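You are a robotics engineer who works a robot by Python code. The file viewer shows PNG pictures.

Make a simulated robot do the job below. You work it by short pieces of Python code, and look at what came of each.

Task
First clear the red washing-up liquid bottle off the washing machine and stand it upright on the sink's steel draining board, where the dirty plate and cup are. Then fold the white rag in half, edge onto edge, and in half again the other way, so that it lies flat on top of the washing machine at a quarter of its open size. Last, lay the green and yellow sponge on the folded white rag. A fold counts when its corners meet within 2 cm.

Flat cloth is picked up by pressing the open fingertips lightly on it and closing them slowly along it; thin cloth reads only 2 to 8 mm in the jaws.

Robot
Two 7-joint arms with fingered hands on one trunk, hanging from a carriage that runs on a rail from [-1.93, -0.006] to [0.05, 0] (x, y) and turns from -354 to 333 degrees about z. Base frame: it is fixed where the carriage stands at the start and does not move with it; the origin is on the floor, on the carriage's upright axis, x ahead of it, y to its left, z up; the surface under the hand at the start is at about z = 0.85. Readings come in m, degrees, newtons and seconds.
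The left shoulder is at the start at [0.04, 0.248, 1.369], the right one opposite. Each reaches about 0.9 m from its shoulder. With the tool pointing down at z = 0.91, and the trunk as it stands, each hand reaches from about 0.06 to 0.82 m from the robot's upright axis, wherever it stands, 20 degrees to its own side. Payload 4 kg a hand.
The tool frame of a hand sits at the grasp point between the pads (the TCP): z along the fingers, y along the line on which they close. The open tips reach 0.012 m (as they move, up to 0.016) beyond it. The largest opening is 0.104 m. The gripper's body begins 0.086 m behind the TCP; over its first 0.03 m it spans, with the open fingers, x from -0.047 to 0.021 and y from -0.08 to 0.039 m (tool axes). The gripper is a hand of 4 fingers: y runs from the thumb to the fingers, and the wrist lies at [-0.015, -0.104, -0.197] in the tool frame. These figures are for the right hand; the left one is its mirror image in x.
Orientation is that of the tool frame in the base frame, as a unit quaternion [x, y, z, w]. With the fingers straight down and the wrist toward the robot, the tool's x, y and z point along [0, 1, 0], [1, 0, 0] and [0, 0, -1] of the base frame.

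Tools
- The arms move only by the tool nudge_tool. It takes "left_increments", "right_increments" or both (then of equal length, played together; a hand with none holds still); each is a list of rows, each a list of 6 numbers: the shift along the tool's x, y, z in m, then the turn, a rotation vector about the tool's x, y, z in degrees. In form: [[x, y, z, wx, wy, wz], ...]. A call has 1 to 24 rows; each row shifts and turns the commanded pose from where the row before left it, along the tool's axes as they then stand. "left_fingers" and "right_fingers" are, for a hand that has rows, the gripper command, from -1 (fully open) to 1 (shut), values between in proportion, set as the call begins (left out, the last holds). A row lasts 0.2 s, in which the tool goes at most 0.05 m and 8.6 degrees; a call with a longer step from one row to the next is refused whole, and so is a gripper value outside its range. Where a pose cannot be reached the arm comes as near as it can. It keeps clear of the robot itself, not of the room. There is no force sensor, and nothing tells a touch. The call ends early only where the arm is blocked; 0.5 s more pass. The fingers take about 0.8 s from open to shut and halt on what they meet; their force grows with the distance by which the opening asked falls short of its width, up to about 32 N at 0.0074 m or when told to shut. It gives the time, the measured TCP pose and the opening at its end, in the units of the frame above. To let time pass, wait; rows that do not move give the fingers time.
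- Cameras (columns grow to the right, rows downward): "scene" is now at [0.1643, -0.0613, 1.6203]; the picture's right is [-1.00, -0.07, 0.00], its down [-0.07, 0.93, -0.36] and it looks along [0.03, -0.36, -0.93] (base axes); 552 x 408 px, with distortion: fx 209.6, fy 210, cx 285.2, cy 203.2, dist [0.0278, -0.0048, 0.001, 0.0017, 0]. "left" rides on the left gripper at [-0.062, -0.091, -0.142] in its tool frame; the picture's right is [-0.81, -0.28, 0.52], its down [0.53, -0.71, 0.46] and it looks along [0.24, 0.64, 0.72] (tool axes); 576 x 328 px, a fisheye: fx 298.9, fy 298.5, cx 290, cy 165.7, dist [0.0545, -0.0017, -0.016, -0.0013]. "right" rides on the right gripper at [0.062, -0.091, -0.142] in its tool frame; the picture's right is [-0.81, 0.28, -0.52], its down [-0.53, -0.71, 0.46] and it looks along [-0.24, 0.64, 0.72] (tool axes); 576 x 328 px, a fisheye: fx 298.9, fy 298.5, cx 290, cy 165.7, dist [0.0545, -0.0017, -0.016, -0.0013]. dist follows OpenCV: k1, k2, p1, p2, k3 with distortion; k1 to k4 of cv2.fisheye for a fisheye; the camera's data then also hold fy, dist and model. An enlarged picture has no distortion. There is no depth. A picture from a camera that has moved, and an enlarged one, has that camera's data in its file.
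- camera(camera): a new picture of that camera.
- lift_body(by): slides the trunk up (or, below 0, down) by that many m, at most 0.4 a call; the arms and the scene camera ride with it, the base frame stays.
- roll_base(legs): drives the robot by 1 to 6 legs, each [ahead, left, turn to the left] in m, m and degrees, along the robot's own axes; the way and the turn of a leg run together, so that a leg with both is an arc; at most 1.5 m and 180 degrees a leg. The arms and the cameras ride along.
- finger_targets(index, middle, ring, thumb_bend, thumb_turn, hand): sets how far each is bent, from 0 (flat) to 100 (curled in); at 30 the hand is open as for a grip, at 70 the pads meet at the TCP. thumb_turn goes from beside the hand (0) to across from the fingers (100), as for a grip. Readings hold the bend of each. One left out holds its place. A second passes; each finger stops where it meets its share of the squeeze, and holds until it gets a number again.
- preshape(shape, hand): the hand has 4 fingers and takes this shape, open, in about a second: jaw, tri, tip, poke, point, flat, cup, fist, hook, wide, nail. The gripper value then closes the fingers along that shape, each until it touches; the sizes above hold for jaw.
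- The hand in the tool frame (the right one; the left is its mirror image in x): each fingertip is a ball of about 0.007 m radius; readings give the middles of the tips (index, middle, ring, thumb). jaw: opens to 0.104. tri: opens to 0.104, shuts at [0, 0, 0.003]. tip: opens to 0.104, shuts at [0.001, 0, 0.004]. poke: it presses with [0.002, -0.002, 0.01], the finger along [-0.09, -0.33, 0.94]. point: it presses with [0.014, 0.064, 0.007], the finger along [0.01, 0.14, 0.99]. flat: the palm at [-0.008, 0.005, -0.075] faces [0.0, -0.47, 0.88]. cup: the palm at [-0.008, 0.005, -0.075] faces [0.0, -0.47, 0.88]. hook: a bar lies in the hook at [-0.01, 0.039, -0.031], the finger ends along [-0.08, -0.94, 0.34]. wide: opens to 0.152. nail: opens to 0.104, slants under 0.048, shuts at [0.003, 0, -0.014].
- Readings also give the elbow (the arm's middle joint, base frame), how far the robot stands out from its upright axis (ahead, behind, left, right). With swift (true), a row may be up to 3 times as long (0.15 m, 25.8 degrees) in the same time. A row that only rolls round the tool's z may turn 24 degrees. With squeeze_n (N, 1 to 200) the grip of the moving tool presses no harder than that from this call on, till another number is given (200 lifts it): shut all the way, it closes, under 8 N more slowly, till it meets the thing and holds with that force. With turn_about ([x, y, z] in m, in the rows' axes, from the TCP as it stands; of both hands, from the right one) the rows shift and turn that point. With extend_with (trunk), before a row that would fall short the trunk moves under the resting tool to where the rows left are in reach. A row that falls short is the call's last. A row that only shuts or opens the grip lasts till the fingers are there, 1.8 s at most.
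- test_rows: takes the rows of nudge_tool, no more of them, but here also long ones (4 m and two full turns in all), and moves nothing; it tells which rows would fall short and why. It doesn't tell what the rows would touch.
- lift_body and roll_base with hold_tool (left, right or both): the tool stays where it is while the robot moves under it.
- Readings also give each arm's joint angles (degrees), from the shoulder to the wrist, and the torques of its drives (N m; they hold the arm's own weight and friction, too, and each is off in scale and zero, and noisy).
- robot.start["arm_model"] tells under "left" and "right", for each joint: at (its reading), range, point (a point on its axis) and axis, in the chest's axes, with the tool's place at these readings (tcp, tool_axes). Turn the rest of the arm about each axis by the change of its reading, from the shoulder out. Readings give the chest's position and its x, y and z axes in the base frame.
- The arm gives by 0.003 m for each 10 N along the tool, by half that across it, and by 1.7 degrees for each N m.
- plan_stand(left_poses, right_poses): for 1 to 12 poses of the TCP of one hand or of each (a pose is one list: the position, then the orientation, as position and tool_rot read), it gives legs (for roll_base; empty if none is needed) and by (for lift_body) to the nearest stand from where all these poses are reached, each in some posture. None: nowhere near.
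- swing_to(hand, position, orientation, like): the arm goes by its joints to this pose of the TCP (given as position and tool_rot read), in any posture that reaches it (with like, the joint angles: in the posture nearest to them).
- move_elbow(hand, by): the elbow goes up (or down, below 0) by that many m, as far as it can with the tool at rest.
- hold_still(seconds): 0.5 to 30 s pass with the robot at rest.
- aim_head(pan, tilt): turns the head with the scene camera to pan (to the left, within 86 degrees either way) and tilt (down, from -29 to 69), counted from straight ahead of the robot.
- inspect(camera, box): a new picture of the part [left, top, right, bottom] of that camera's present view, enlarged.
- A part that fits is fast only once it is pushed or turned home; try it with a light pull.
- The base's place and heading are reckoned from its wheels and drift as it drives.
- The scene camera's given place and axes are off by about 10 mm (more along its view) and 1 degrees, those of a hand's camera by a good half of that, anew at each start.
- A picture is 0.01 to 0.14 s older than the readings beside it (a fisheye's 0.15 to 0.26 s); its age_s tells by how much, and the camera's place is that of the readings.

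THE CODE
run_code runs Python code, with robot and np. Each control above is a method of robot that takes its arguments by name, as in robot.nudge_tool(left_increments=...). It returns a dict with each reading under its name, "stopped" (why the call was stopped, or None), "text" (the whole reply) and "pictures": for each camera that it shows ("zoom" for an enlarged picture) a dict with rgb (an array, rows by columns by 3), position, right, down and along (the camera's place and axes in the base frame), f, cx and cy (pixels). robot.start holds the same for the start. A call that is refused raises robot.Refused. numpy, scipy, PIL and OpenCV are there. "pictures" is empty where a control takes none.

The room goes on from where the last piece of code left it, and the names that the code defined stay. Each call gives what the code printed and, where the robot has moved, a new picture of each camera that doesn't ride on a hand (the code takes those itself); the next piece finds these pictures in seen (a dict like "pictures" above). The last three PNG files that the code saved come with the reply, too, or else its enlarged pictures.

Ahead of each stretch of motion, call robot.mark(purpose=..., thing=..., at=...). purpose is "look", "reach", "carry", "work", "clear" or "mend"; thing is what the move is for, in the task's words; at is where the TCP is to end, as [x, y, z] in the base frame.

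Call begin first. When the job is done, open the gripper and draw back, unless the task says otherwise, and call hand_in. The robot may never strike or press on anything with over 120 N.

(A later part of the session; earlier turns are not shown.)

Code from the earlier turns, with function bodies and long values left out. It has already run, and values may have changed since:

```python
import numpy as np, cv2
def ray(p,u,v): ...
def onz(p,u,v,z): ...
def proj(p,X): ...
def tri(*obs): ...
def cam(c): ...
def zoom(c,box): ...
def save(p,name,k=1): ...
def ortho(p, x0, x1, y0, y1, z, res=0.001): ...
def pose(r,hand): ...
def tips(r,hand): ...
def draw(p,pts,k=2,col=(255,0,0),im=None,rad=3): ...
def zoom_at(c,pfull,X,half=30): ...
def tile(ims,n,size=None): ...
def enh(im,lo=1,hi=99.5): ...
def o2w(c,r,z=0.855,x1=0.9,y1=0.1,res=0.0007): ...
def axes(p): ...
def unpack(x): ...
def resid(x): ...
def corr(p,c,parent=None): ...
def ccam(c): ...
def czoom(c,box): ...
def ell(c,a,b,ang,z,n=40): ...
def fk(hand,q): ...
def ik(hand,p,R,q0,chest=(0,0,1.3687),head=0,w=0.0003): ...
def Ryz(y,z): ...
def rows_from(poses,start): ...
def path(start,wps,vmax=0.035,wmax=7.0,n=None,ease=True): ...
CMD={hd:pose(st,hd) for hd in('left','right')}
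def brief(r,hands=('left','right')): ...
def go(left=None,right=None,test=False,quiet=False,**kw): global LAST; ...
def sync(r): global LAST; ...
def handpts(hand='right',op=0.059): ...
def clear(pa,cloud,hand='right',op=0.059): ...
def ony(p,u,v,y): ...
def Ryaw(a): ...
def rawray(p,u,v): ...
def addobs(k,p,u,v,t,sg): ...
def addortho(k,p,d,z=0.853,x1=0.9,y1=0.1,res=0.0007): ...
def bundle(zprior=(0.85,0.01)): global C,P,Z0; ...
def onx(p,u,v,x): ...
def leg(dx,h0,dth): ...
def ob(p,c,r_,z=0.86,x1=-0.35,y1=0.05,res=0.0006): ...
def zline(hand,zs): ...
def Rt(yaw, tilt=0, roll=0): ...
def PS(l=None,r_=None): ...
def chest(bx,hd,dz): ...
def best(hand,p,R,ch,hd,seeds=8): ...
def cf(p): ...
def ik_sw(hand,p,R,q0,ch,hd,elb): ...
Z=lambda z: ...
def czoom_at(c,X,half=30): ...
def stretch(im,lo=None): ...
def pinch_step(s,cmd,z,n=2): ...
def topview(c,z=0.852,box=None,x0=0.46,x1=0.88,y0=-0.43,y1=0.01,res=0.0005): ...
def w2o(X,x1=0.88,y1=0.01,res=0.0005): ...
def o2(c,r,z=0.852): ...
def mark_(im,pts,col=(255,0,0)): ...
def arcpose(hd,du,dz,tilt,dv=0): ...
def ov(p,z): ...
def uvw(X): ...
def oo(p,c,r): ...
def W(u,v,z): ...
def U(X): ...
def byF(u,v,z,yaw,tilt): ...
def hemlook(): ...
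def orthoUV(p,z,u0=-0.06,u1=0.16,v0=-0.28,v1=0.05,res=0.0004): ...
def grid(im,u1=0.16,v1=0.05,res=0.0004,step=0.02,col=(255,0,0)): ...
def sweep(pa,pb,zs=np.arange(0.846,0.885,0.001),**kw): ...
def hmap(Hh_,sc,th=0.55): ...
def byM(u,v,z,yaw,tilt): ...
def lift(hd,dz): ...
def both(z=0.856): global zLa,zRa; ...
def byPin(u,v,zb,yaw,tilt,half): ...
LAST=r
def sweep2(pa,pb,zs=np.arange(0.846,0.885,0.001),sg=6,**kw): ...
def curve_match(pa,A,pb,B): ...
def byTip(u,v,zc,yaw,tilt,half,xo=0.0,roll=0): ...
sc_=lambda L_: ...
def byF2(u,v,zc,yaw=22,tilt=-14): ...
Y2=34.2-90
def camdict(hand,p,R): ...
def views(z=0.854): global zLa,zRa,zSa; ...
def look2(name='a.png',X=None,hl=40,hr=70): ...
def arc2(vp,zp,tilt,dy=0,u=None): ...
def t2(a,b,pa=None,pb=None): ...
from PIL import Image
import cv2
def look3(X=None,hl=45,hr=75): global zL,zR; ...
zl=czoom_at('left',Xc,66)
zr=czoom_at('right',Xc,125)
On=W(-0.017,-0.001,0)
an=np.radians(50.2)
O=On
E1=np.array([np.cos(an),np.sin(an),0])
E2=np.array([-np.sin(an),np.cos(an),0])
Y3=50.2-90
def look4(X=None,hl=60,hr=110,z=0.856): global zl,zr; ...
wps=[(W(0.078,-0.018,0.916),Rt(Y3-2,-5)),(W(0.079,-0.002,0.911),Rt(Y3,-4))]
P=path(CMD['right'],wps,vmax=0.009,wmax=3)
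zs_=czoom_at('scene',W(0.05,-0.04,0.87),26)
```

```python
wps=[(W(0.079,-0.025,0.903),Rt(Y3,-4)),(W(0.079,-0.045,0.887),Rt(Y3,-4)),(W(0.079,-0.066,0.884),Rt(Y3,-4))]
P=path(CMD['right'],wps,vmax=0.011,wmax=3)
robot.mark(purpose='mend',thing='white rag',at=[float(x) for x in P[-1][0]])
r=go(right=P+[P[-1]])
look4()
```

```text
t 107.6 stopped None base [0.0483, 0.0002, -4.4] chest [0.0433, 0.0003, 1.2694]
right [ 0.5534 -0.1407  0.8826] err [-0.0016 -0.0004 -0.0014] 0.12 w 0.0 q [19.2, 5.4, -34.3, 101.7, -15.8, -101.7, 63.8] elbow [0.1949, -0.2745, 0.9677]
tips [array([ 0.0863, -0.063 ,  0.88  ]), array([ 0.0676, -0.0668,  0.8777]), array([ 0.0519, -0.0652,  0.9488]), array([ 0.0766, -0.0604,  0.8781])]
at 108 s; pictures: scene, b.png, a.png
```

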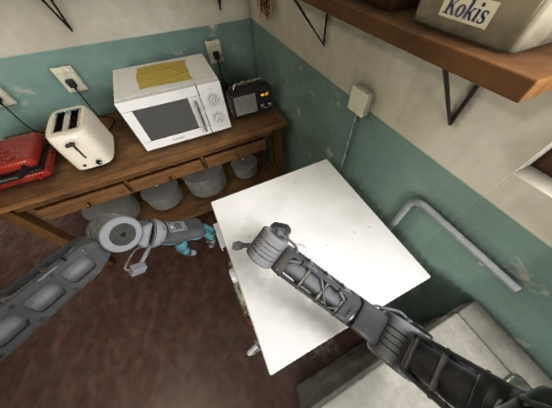

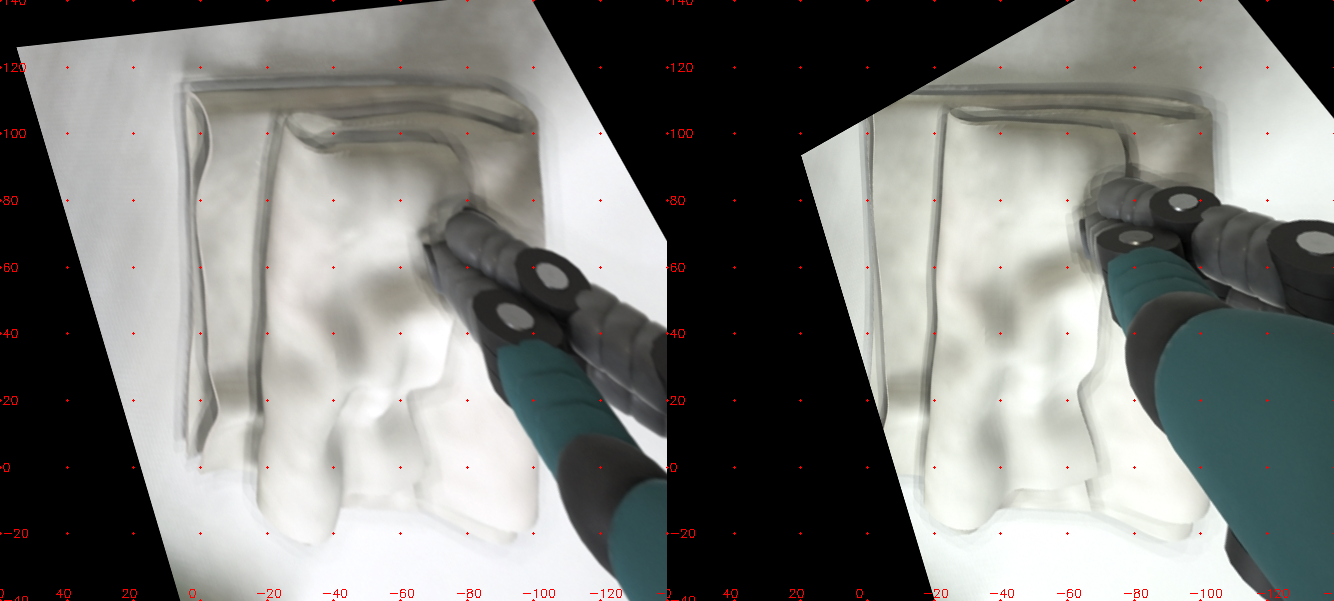

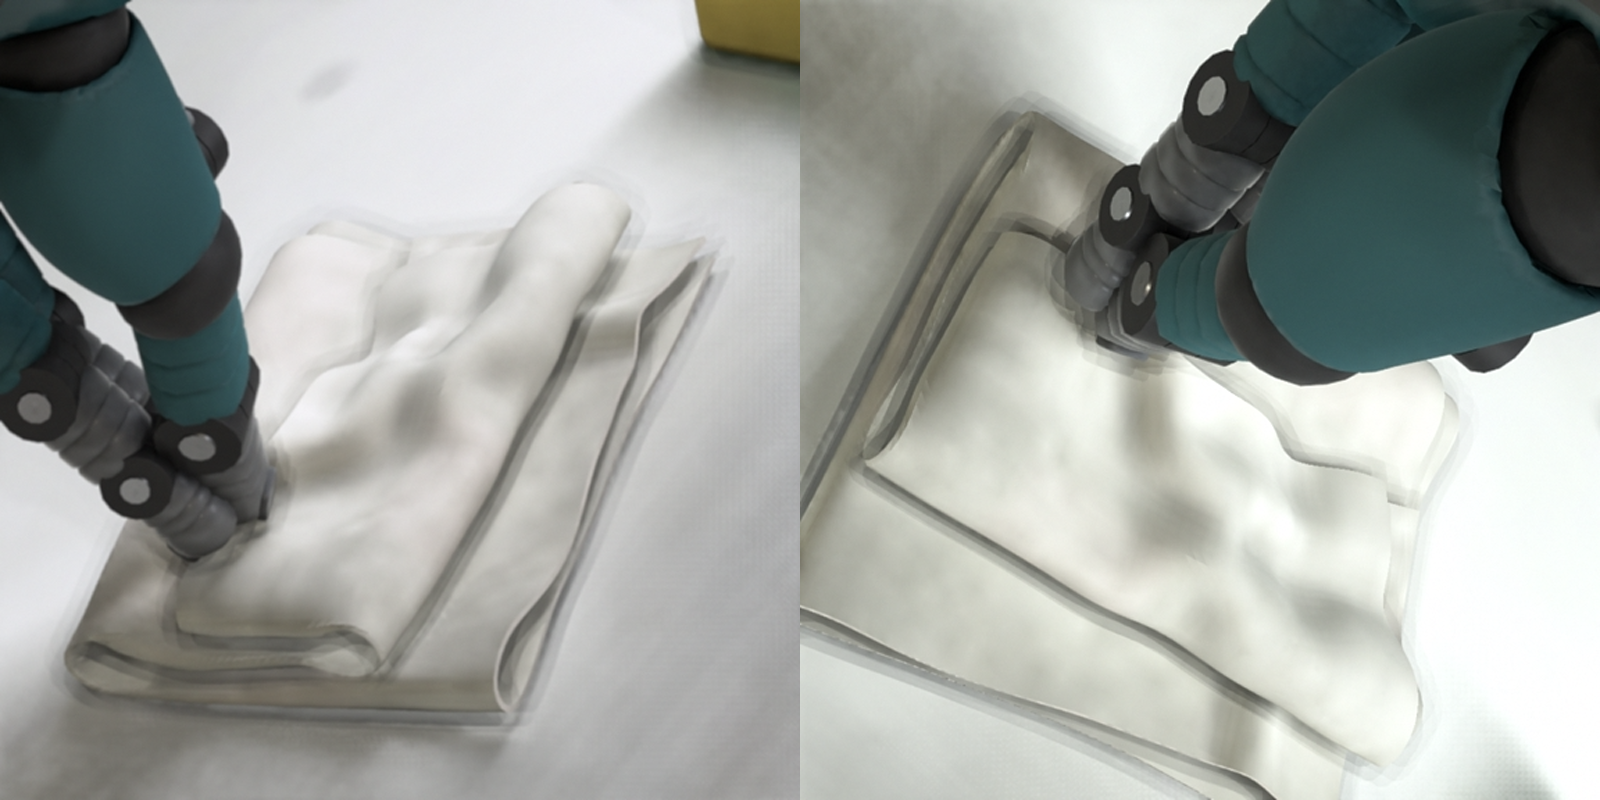

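```python
cmd=1-0.055/0.052
P=[(W(0.079,-0.066,0.885),Rt(Y3,-4)),(W(0.079,-0.065,0.886),Rt(Y3,-3.5)),(W(0.077,-0.063,0.891),Rt(Y3,-2)),(W(0.071,-0.058,0.894),Rt(Y3,0))]
r=go(right=P+[P[-1]],right_fingers=cmd,squeeze_n=12)
look4()
```

```text
t 108.8 stopped None base [0.0483, 0.0002, -4.4] chest [0.0435, 0.0002, 1.2694]
right [ 0.5427 -0.14    0.8938] err [-0.001   0.0013 -0.0002] 0.26 w 0.054 q [17.7, 6.6, -36.8, 105.8, -19.5, -102.7, 64.8] elbow [0.1838, -0.2816, 0.9671]
tips [array([ 0.0801, -0.0915,  0.8889]), array([ 0.0626, -0.0915,  0.8893]), array([ 0.0469, -0.048 ,  0.949 ]), array([ 0.0713, -0.0214,  0.8909])]
at 109 s; pictures: scene, b.png, a.png
```

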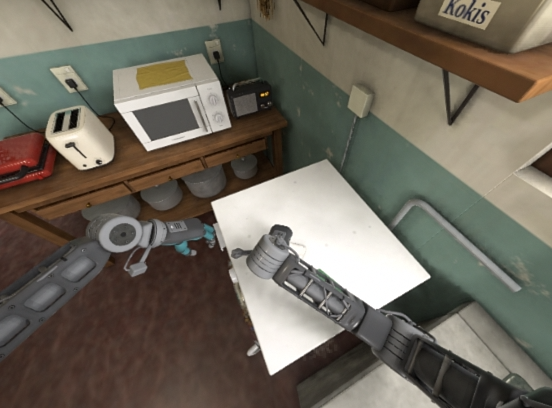

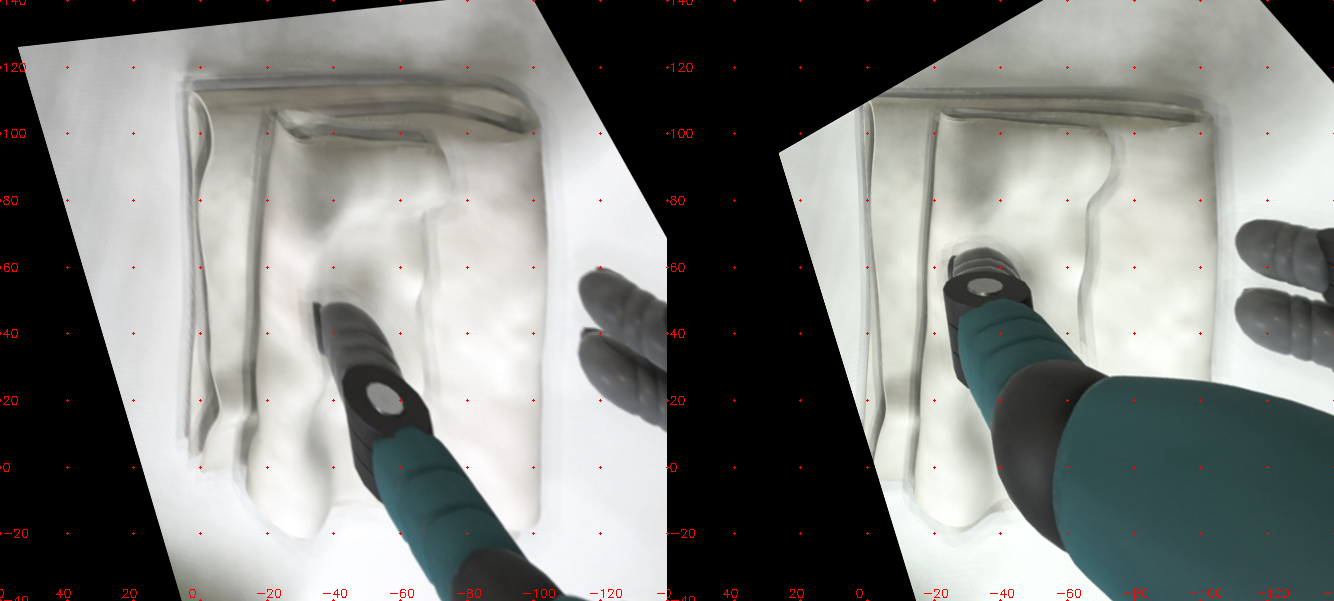

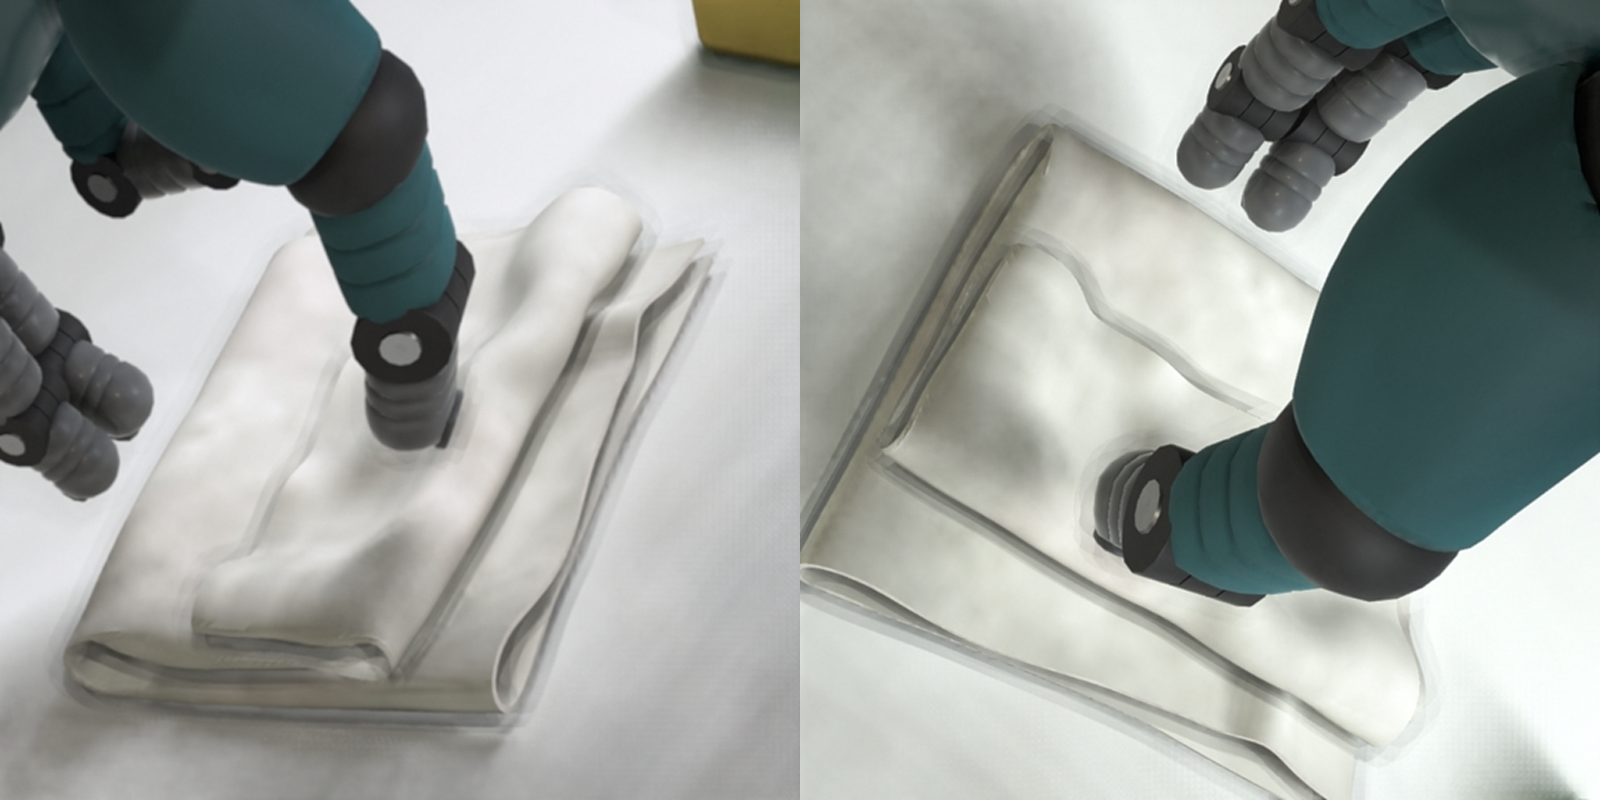

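```python
wps=[(W(0.057,-0.042,0.882),Rt(Y3,2.5)),(W(0.055,-0.0405,0.8645),Rt(Y3,2.5))]
P=path(CMD['right'],wps,vmax=0.011,wmax=3)
robot.mark(purpose='mend',thing='white rag',at=[float(x) for x in P[-1][0]])
r=go(right=P+[P[-1]],right_fingers=1-0.049/0.052)
look4()
```

```text
t 110.3 stopped None base [0.0483, 0.0002, -4.4] chest [0.0435, 0.0001, 1.2694]
right [ 0.5201 -0.1433  0.865 ] err [ 0.0001 -0.0009  0.0005] 0.14 w 0.0483 q [12.6, 9.0, -39.4, 107.6, -23.3, -99.6, 68.2] elbow [0.1555, -0.2883, 0.9602]
tips [array([ 0.0638, -0.0721,  0.8622]), array([ 0.0451, -0.0719,  0.8625]), array([ 0.0288, -0.0317,  0.9194]), array([ 0.054 , -0.0099,  0.8604])]
at 110 s; pictures: scene, b.png, a.png
```

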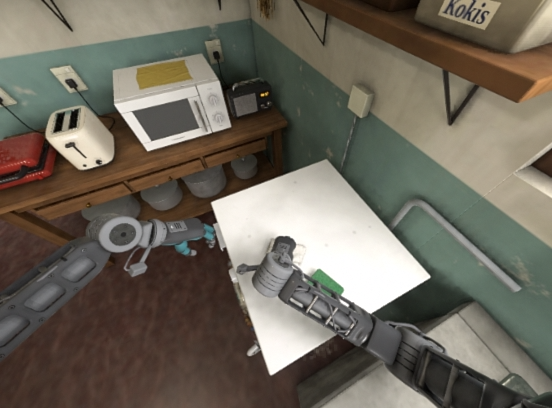

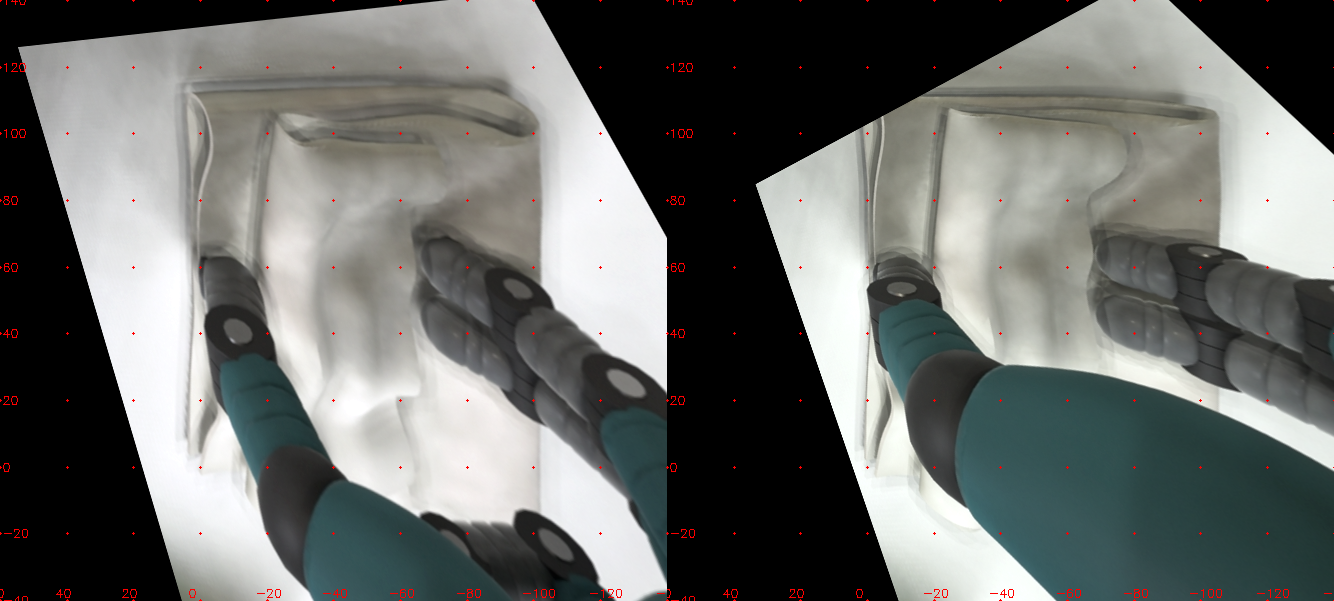

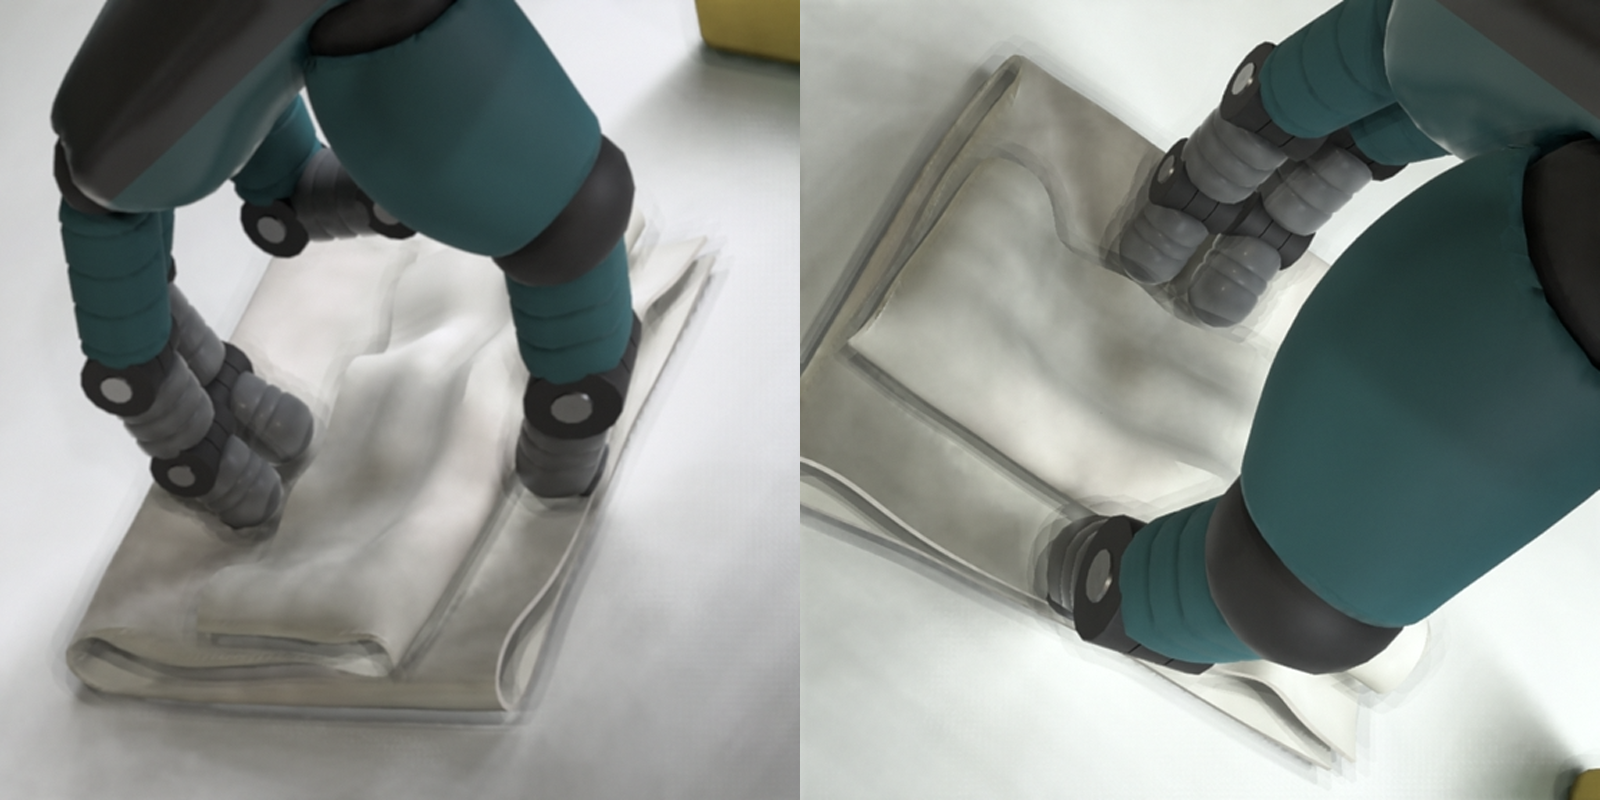

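```python
p0,R0=CMD['right']
P=[(p0+np.array([0,0,-0.0005]),R0)]*2
r=go(right=P,right_fingers=1-0.063/0.052)
look4()
```

```text
t 111.4 stopped None base [0.0482, 0.0002, -4.4] chest [0.0434, 0.0003, 1.2694]
right [ 0.5186 -0.1418  0.8649] err [-0.0014  0.0006  0.0009] 0.3 w 0.053 q [12.7, 9.0, -39.3, 107.7, -23.1, -99.6, 68.1] elbow [0.1544, -0.2911, 0.9603]
tips [array([ 0.0629, -0.0716,  0.8618]), array([ 0.0455, -0.0711,  0.8633]), array([ 0.0297, -0.03  ,  0.9209]), array([ 0.0547, -0.0053,  0.8604])]
at 112 s; pictures: scene, b.png, a.png
```

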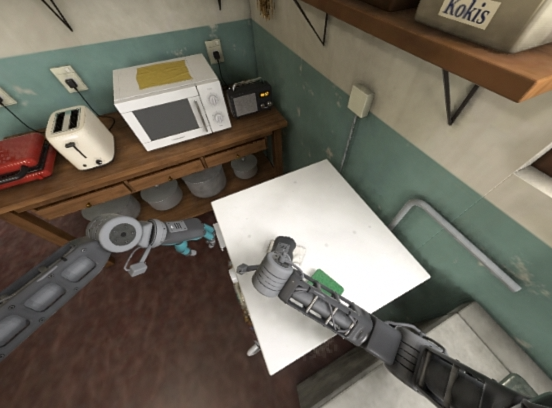

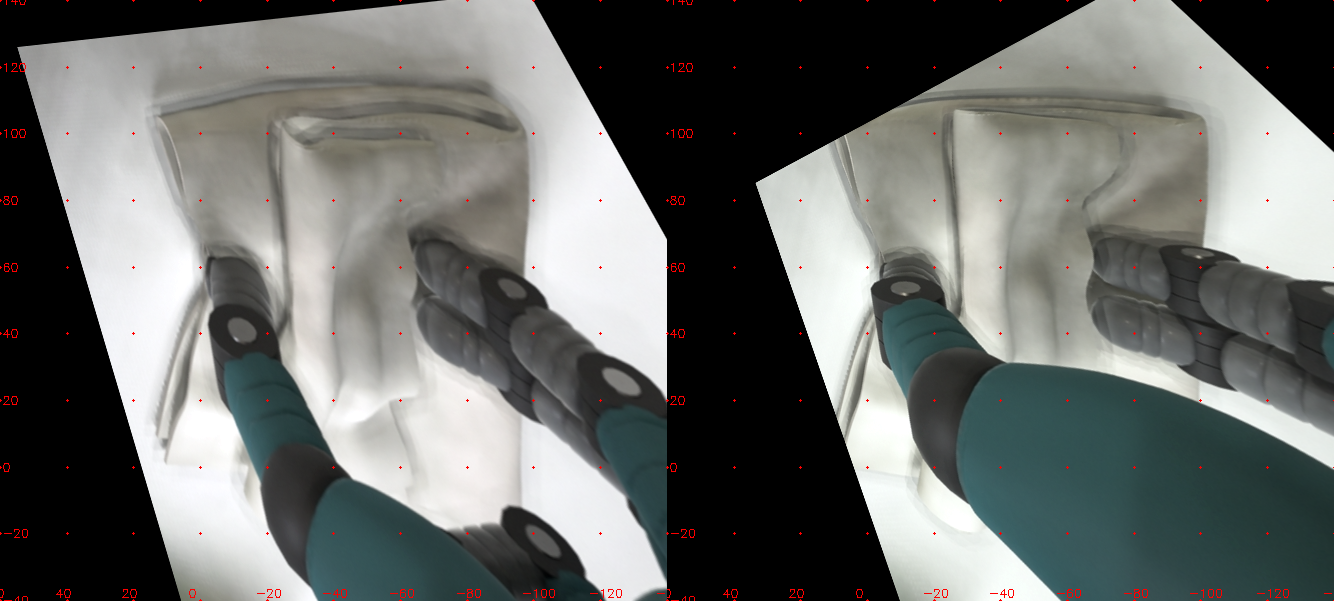

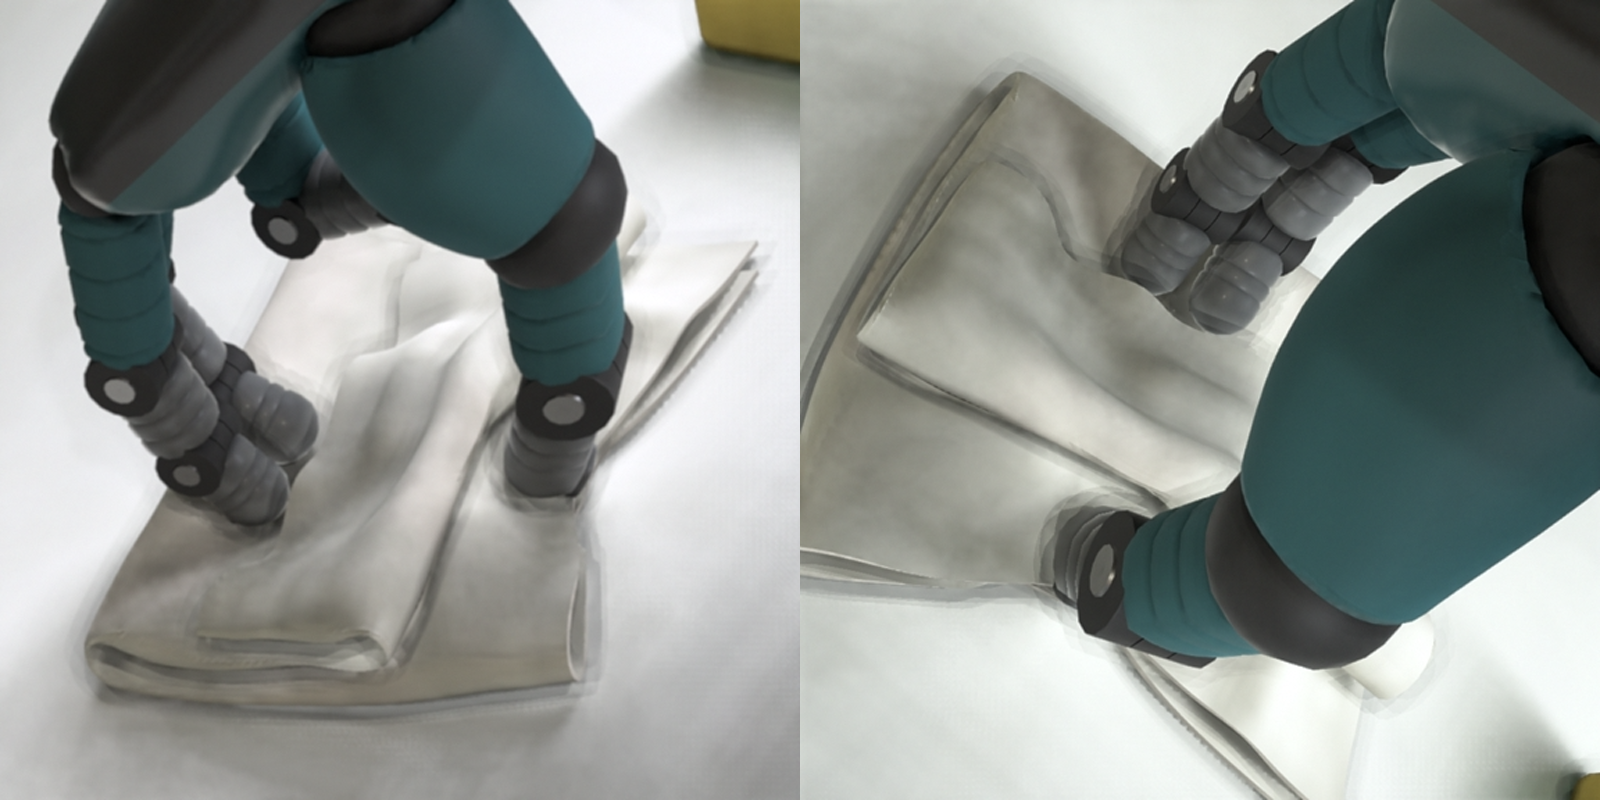

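```python
print(LAST['text'])
rr=robot.camera(camera='left')
print(rr['text'])
look4()
```

```text
time_s: 111.4
left_position: [0.6138, 0.0684, 0.9591]
left_tool_rot: [0.996, 0.089, 0.001, 0.003]
left_width: 0.0356
left_shape: tri
left_bend: [57.0, 57.0, 95.0, 56.0, 100.0]
left_fingertips: [[-0.0085, 0.0238, 0.0044], [0.0089, 0.0246, 0.0039], [0.0248, -0.0067, -0.0544], [-0.0001, -0.0247, 0.0024]]
left_joint angles: [75.0, 43.4, -86.4, 89.4, 101.2, -51.5, -38.0]
left_joint torques: [17.07, 0.69, 8.35, 1.03, 0.3, 0.5, 0.02]
left_elbow: [0.3645, 0.4231, 1.2039]
right_position: [0.5186, -0.1418, 0.8649]
right_tool_rot: [0.905, 0.426, 0.009, 0.018]
right_width: 0.053
right_shape: tri
right_bend: [51.0, 51.0, 96.0, 48.0, 100.0]
right_fingertips: [[0.0082, 0.0324, 0.0044], [-0.0092, 0.0319, 0.0029], [-0.0247, -0.0069, -0.0563], [0.0003, -0.0339, 0.0031]]
right_joint angles: [12.7, 9.0, -39.3, 107.7, -23.1, -99.6, 68.1]
right_joint torques: [8.62, -1.47, 2.28, 5.28, -0.51, 0.12, -0.14]
right_elbow: [0.1544, -0.2911, 0.9603]
right joints allow a turn about the tool's z of: [40.0, -270.0]
trunk travel left (down, up): [-0.39, 0.373]
robot x, y, heading: [0.0482, 0.0002, -4.4]
stands out: [0.615, 0.094, 0.521, 0.348]
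chest position: [0.0434, 0.0003, 1.2694]
chest axes: [[0.997, -0.0775, 0.0], [0.0775, 0.997, 0.0001], [-0.0001, -0.0001, 1.0]]
head pan, tilt: [-21.9, 55.1]
taken
tips [array([ 0.0629, -0.0716,  0.8618]), array([ 0.0455, -0.0711,  0.8633]), array([ 0.0297, -0.03  ,  0.9209]), array([ 0.0547, -0.0053,  0.8604])]
at 112 s; pictures: b.png, a.png
```

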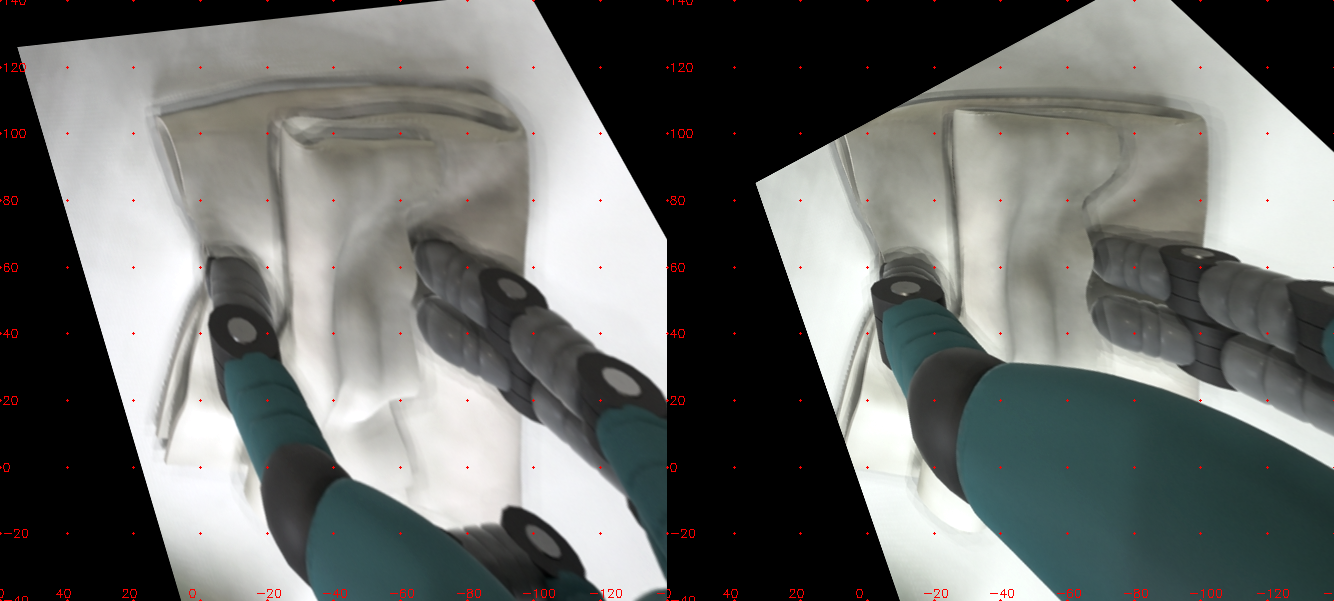

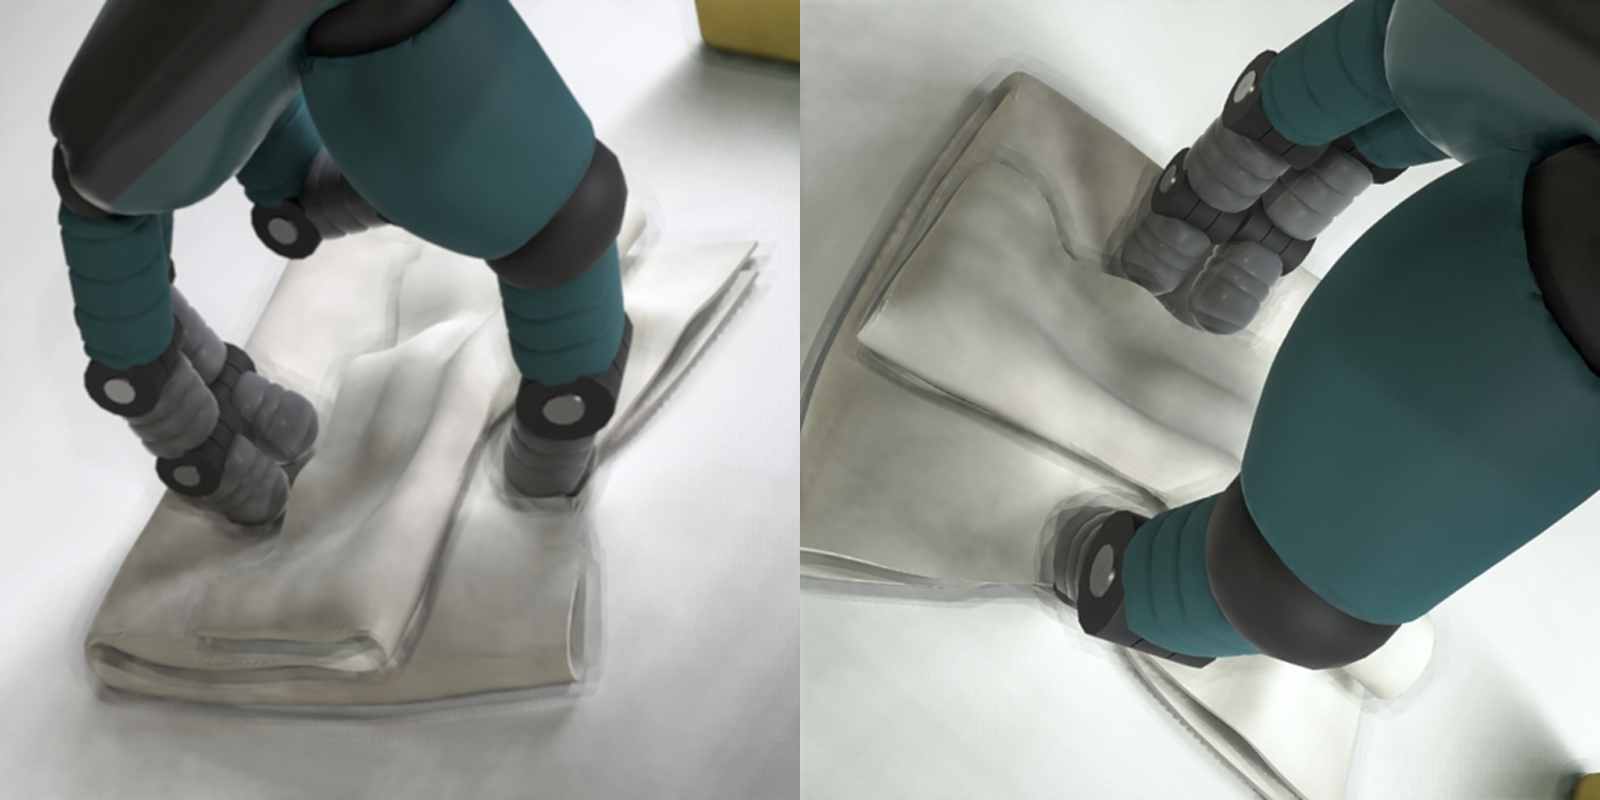

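```python
rr=robot.test_rows(right_increments=[[0,0,0,0,0,0]])
print(rr['text'])
import re,json
m=re.search(r'base frame\): (\[\[.*\]\])',rr['text']); T=np.array(json.loads(m.group(1)))
print([np.round(U(t),4) for t in T])
look3(W(0.052,-0.008,0.858),18,32)
```

```text
every row is in reach
right fingertips at the last pose, as now bent (base frame): [[0.545, -0.154, 0.861], [0.534, -0.167, 0.861], [0.496, -0.156, 0.924], [0.496, -0.124, 0.859]]
[array([ 0.0621, -0.0671,  0.861 ]), array([ 0.045, -0.067,  0.861]), array([ 0.0292, -0.0308,  0.924 ]), array([ 0.0537, -0.0103,  0.859 ])]
tips [array([ 0.0629, -0.0716,  0.8618]), array([ 0.0455, -0.0711,  0.8633]), array([ 0.0297, -0.03  ,  0.9209]), array([ 0.0547, -0.0053,  0.8604])]
at 112 s; pictures: scene, a.png
```

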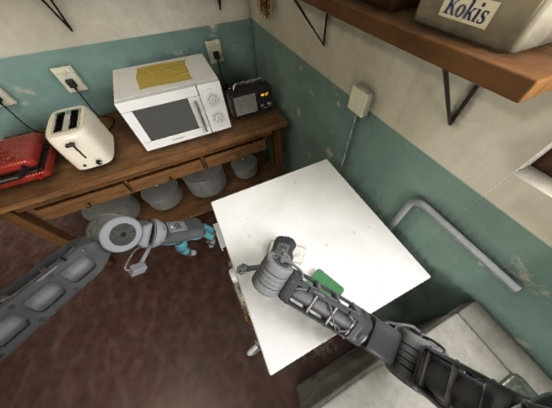

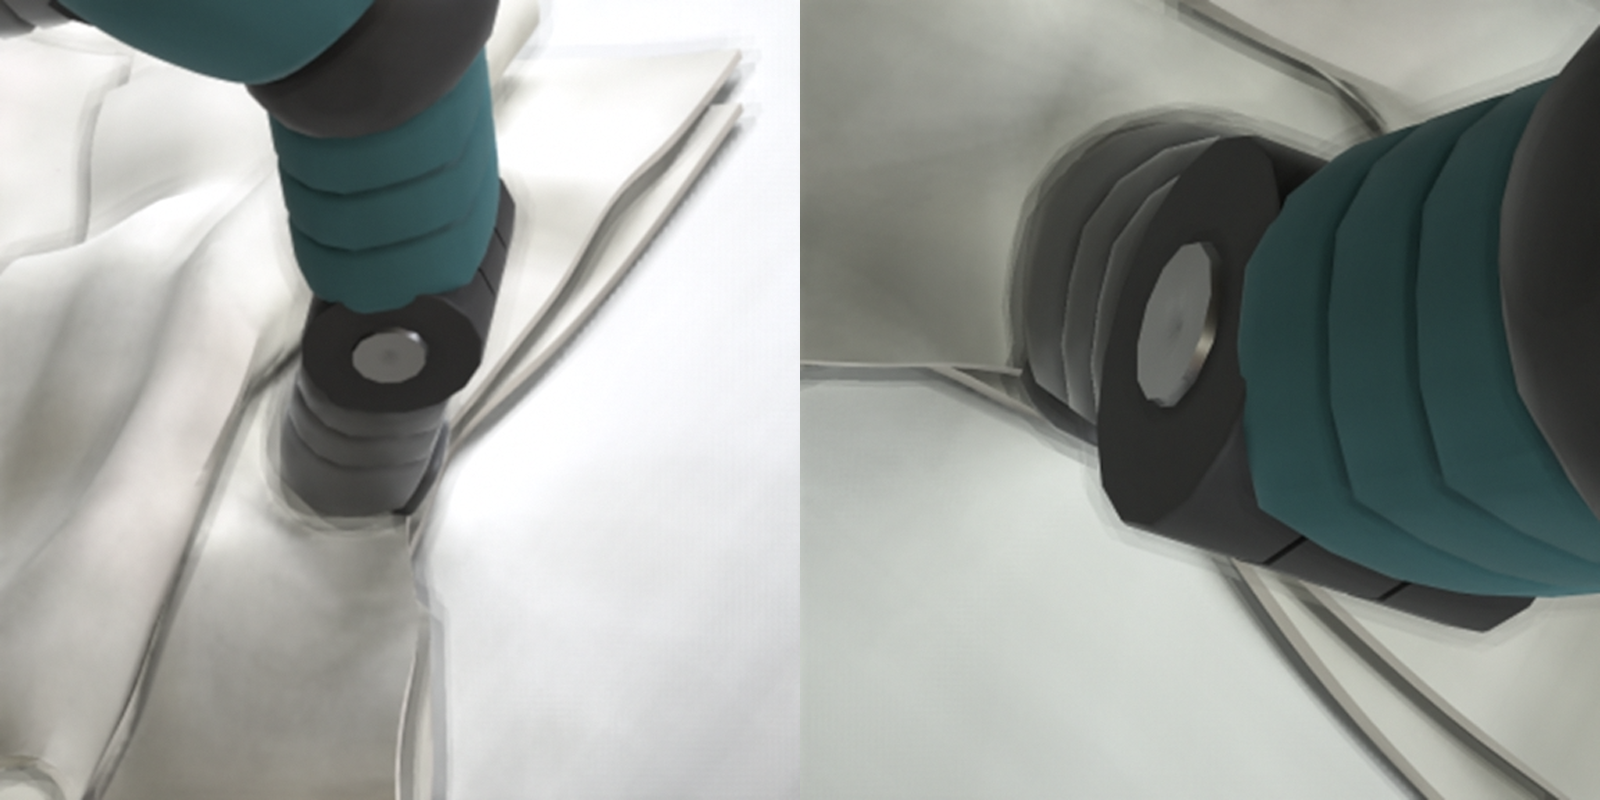

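```python
r=robot.finger_targets(index=42,middle=42,thumb_bend=40,hand='right'); LAST=r
print(r['stopped'],r['right_bend'],r['right_width'],r['right_position'])
look4()
```

```text
None [42.0, 43.0, 99.0, 40.0, 100.0] 0.0738 [0.5197, -0.1432, 0.8656]
tips [array([ 0.0597, -0.0843,  0.8637]), array([ 0.0434, -0.0826,  0.8624]), array([ 0.0295, -0.0315,  0.9266]), array([0.0512, 0.0042, 0.8607])]
at 113 s; pictures: scene, b.png, a.png
```

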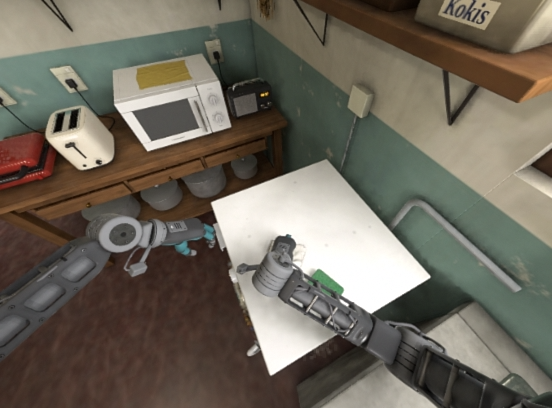

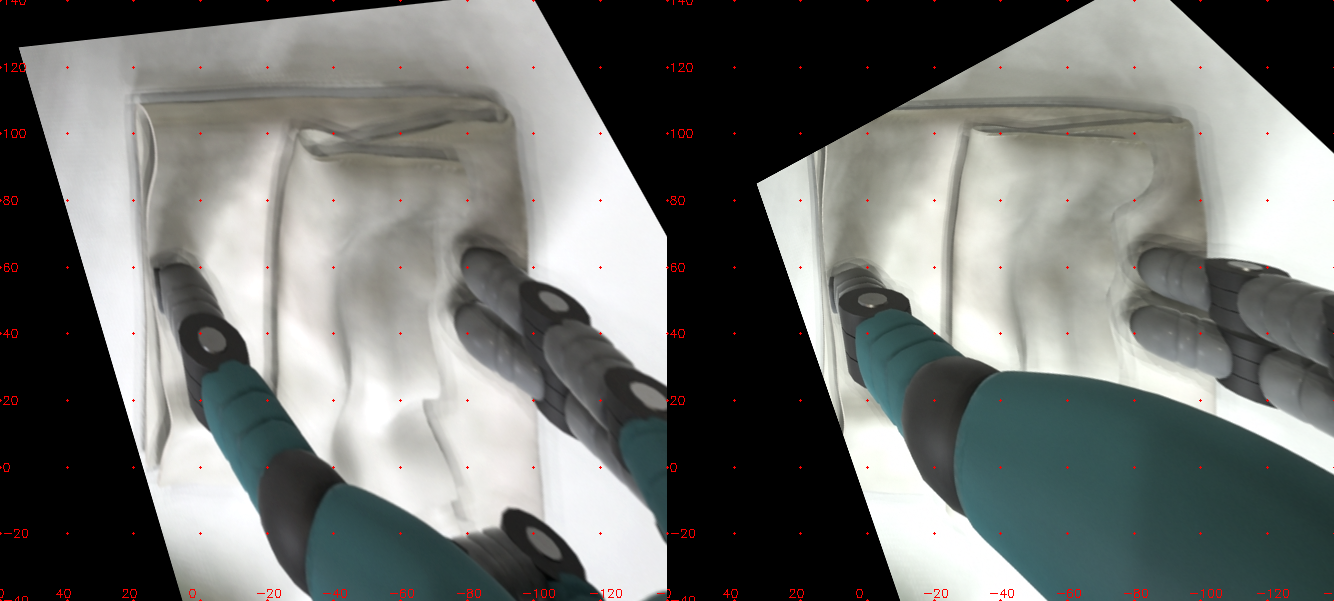

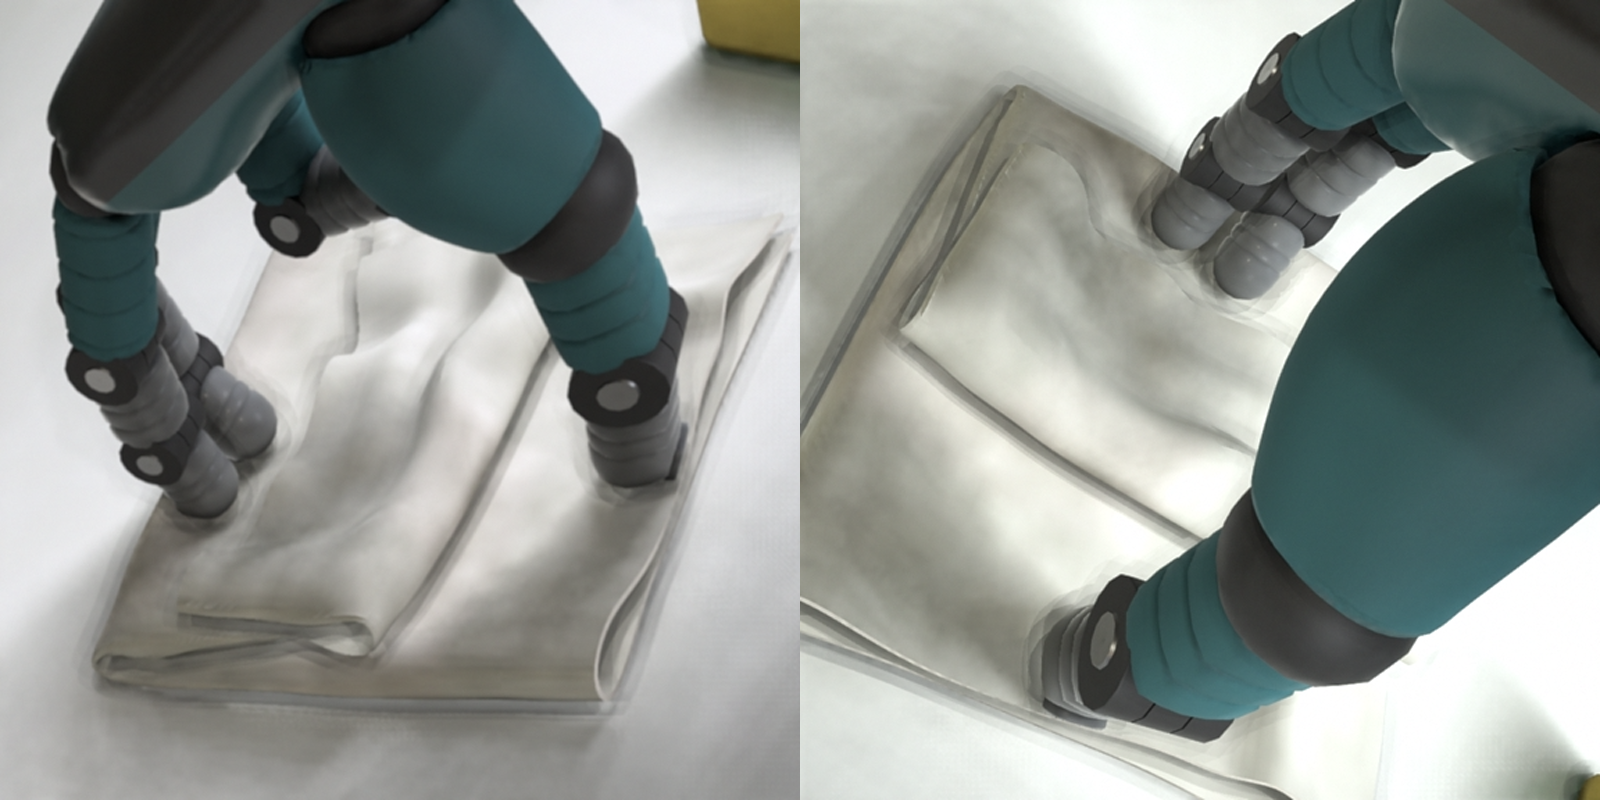

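```python
zs_=czoom_at('scene',W(0.03,-0.04,0.86),26)
kw=dict(u0=-0.04,u1=0.14,v0=-0.14,v1=0.06,res=0.0003)
zl2=czoom_at('left',W(0.0,-0.04,0.86),45)
Image.fromarray(np.hstack([grid(stretch(orthoUV(p,0.860,**kw)),0.14,0.06,0.0003) for p in (zl2,zs_)])).save('b.png')
Image.fromarray(np.hstack([cv2.resize(zl2['rgb'],(800,800),interpolation=cv2.INTER_CUBIC),cv2.resize(zs_['rgb'],(800,800),interpolation=cv2.INTER_CUBIC)])).save('a.png')
```

```text
at 113 s; pictures: b.png, a.png
```

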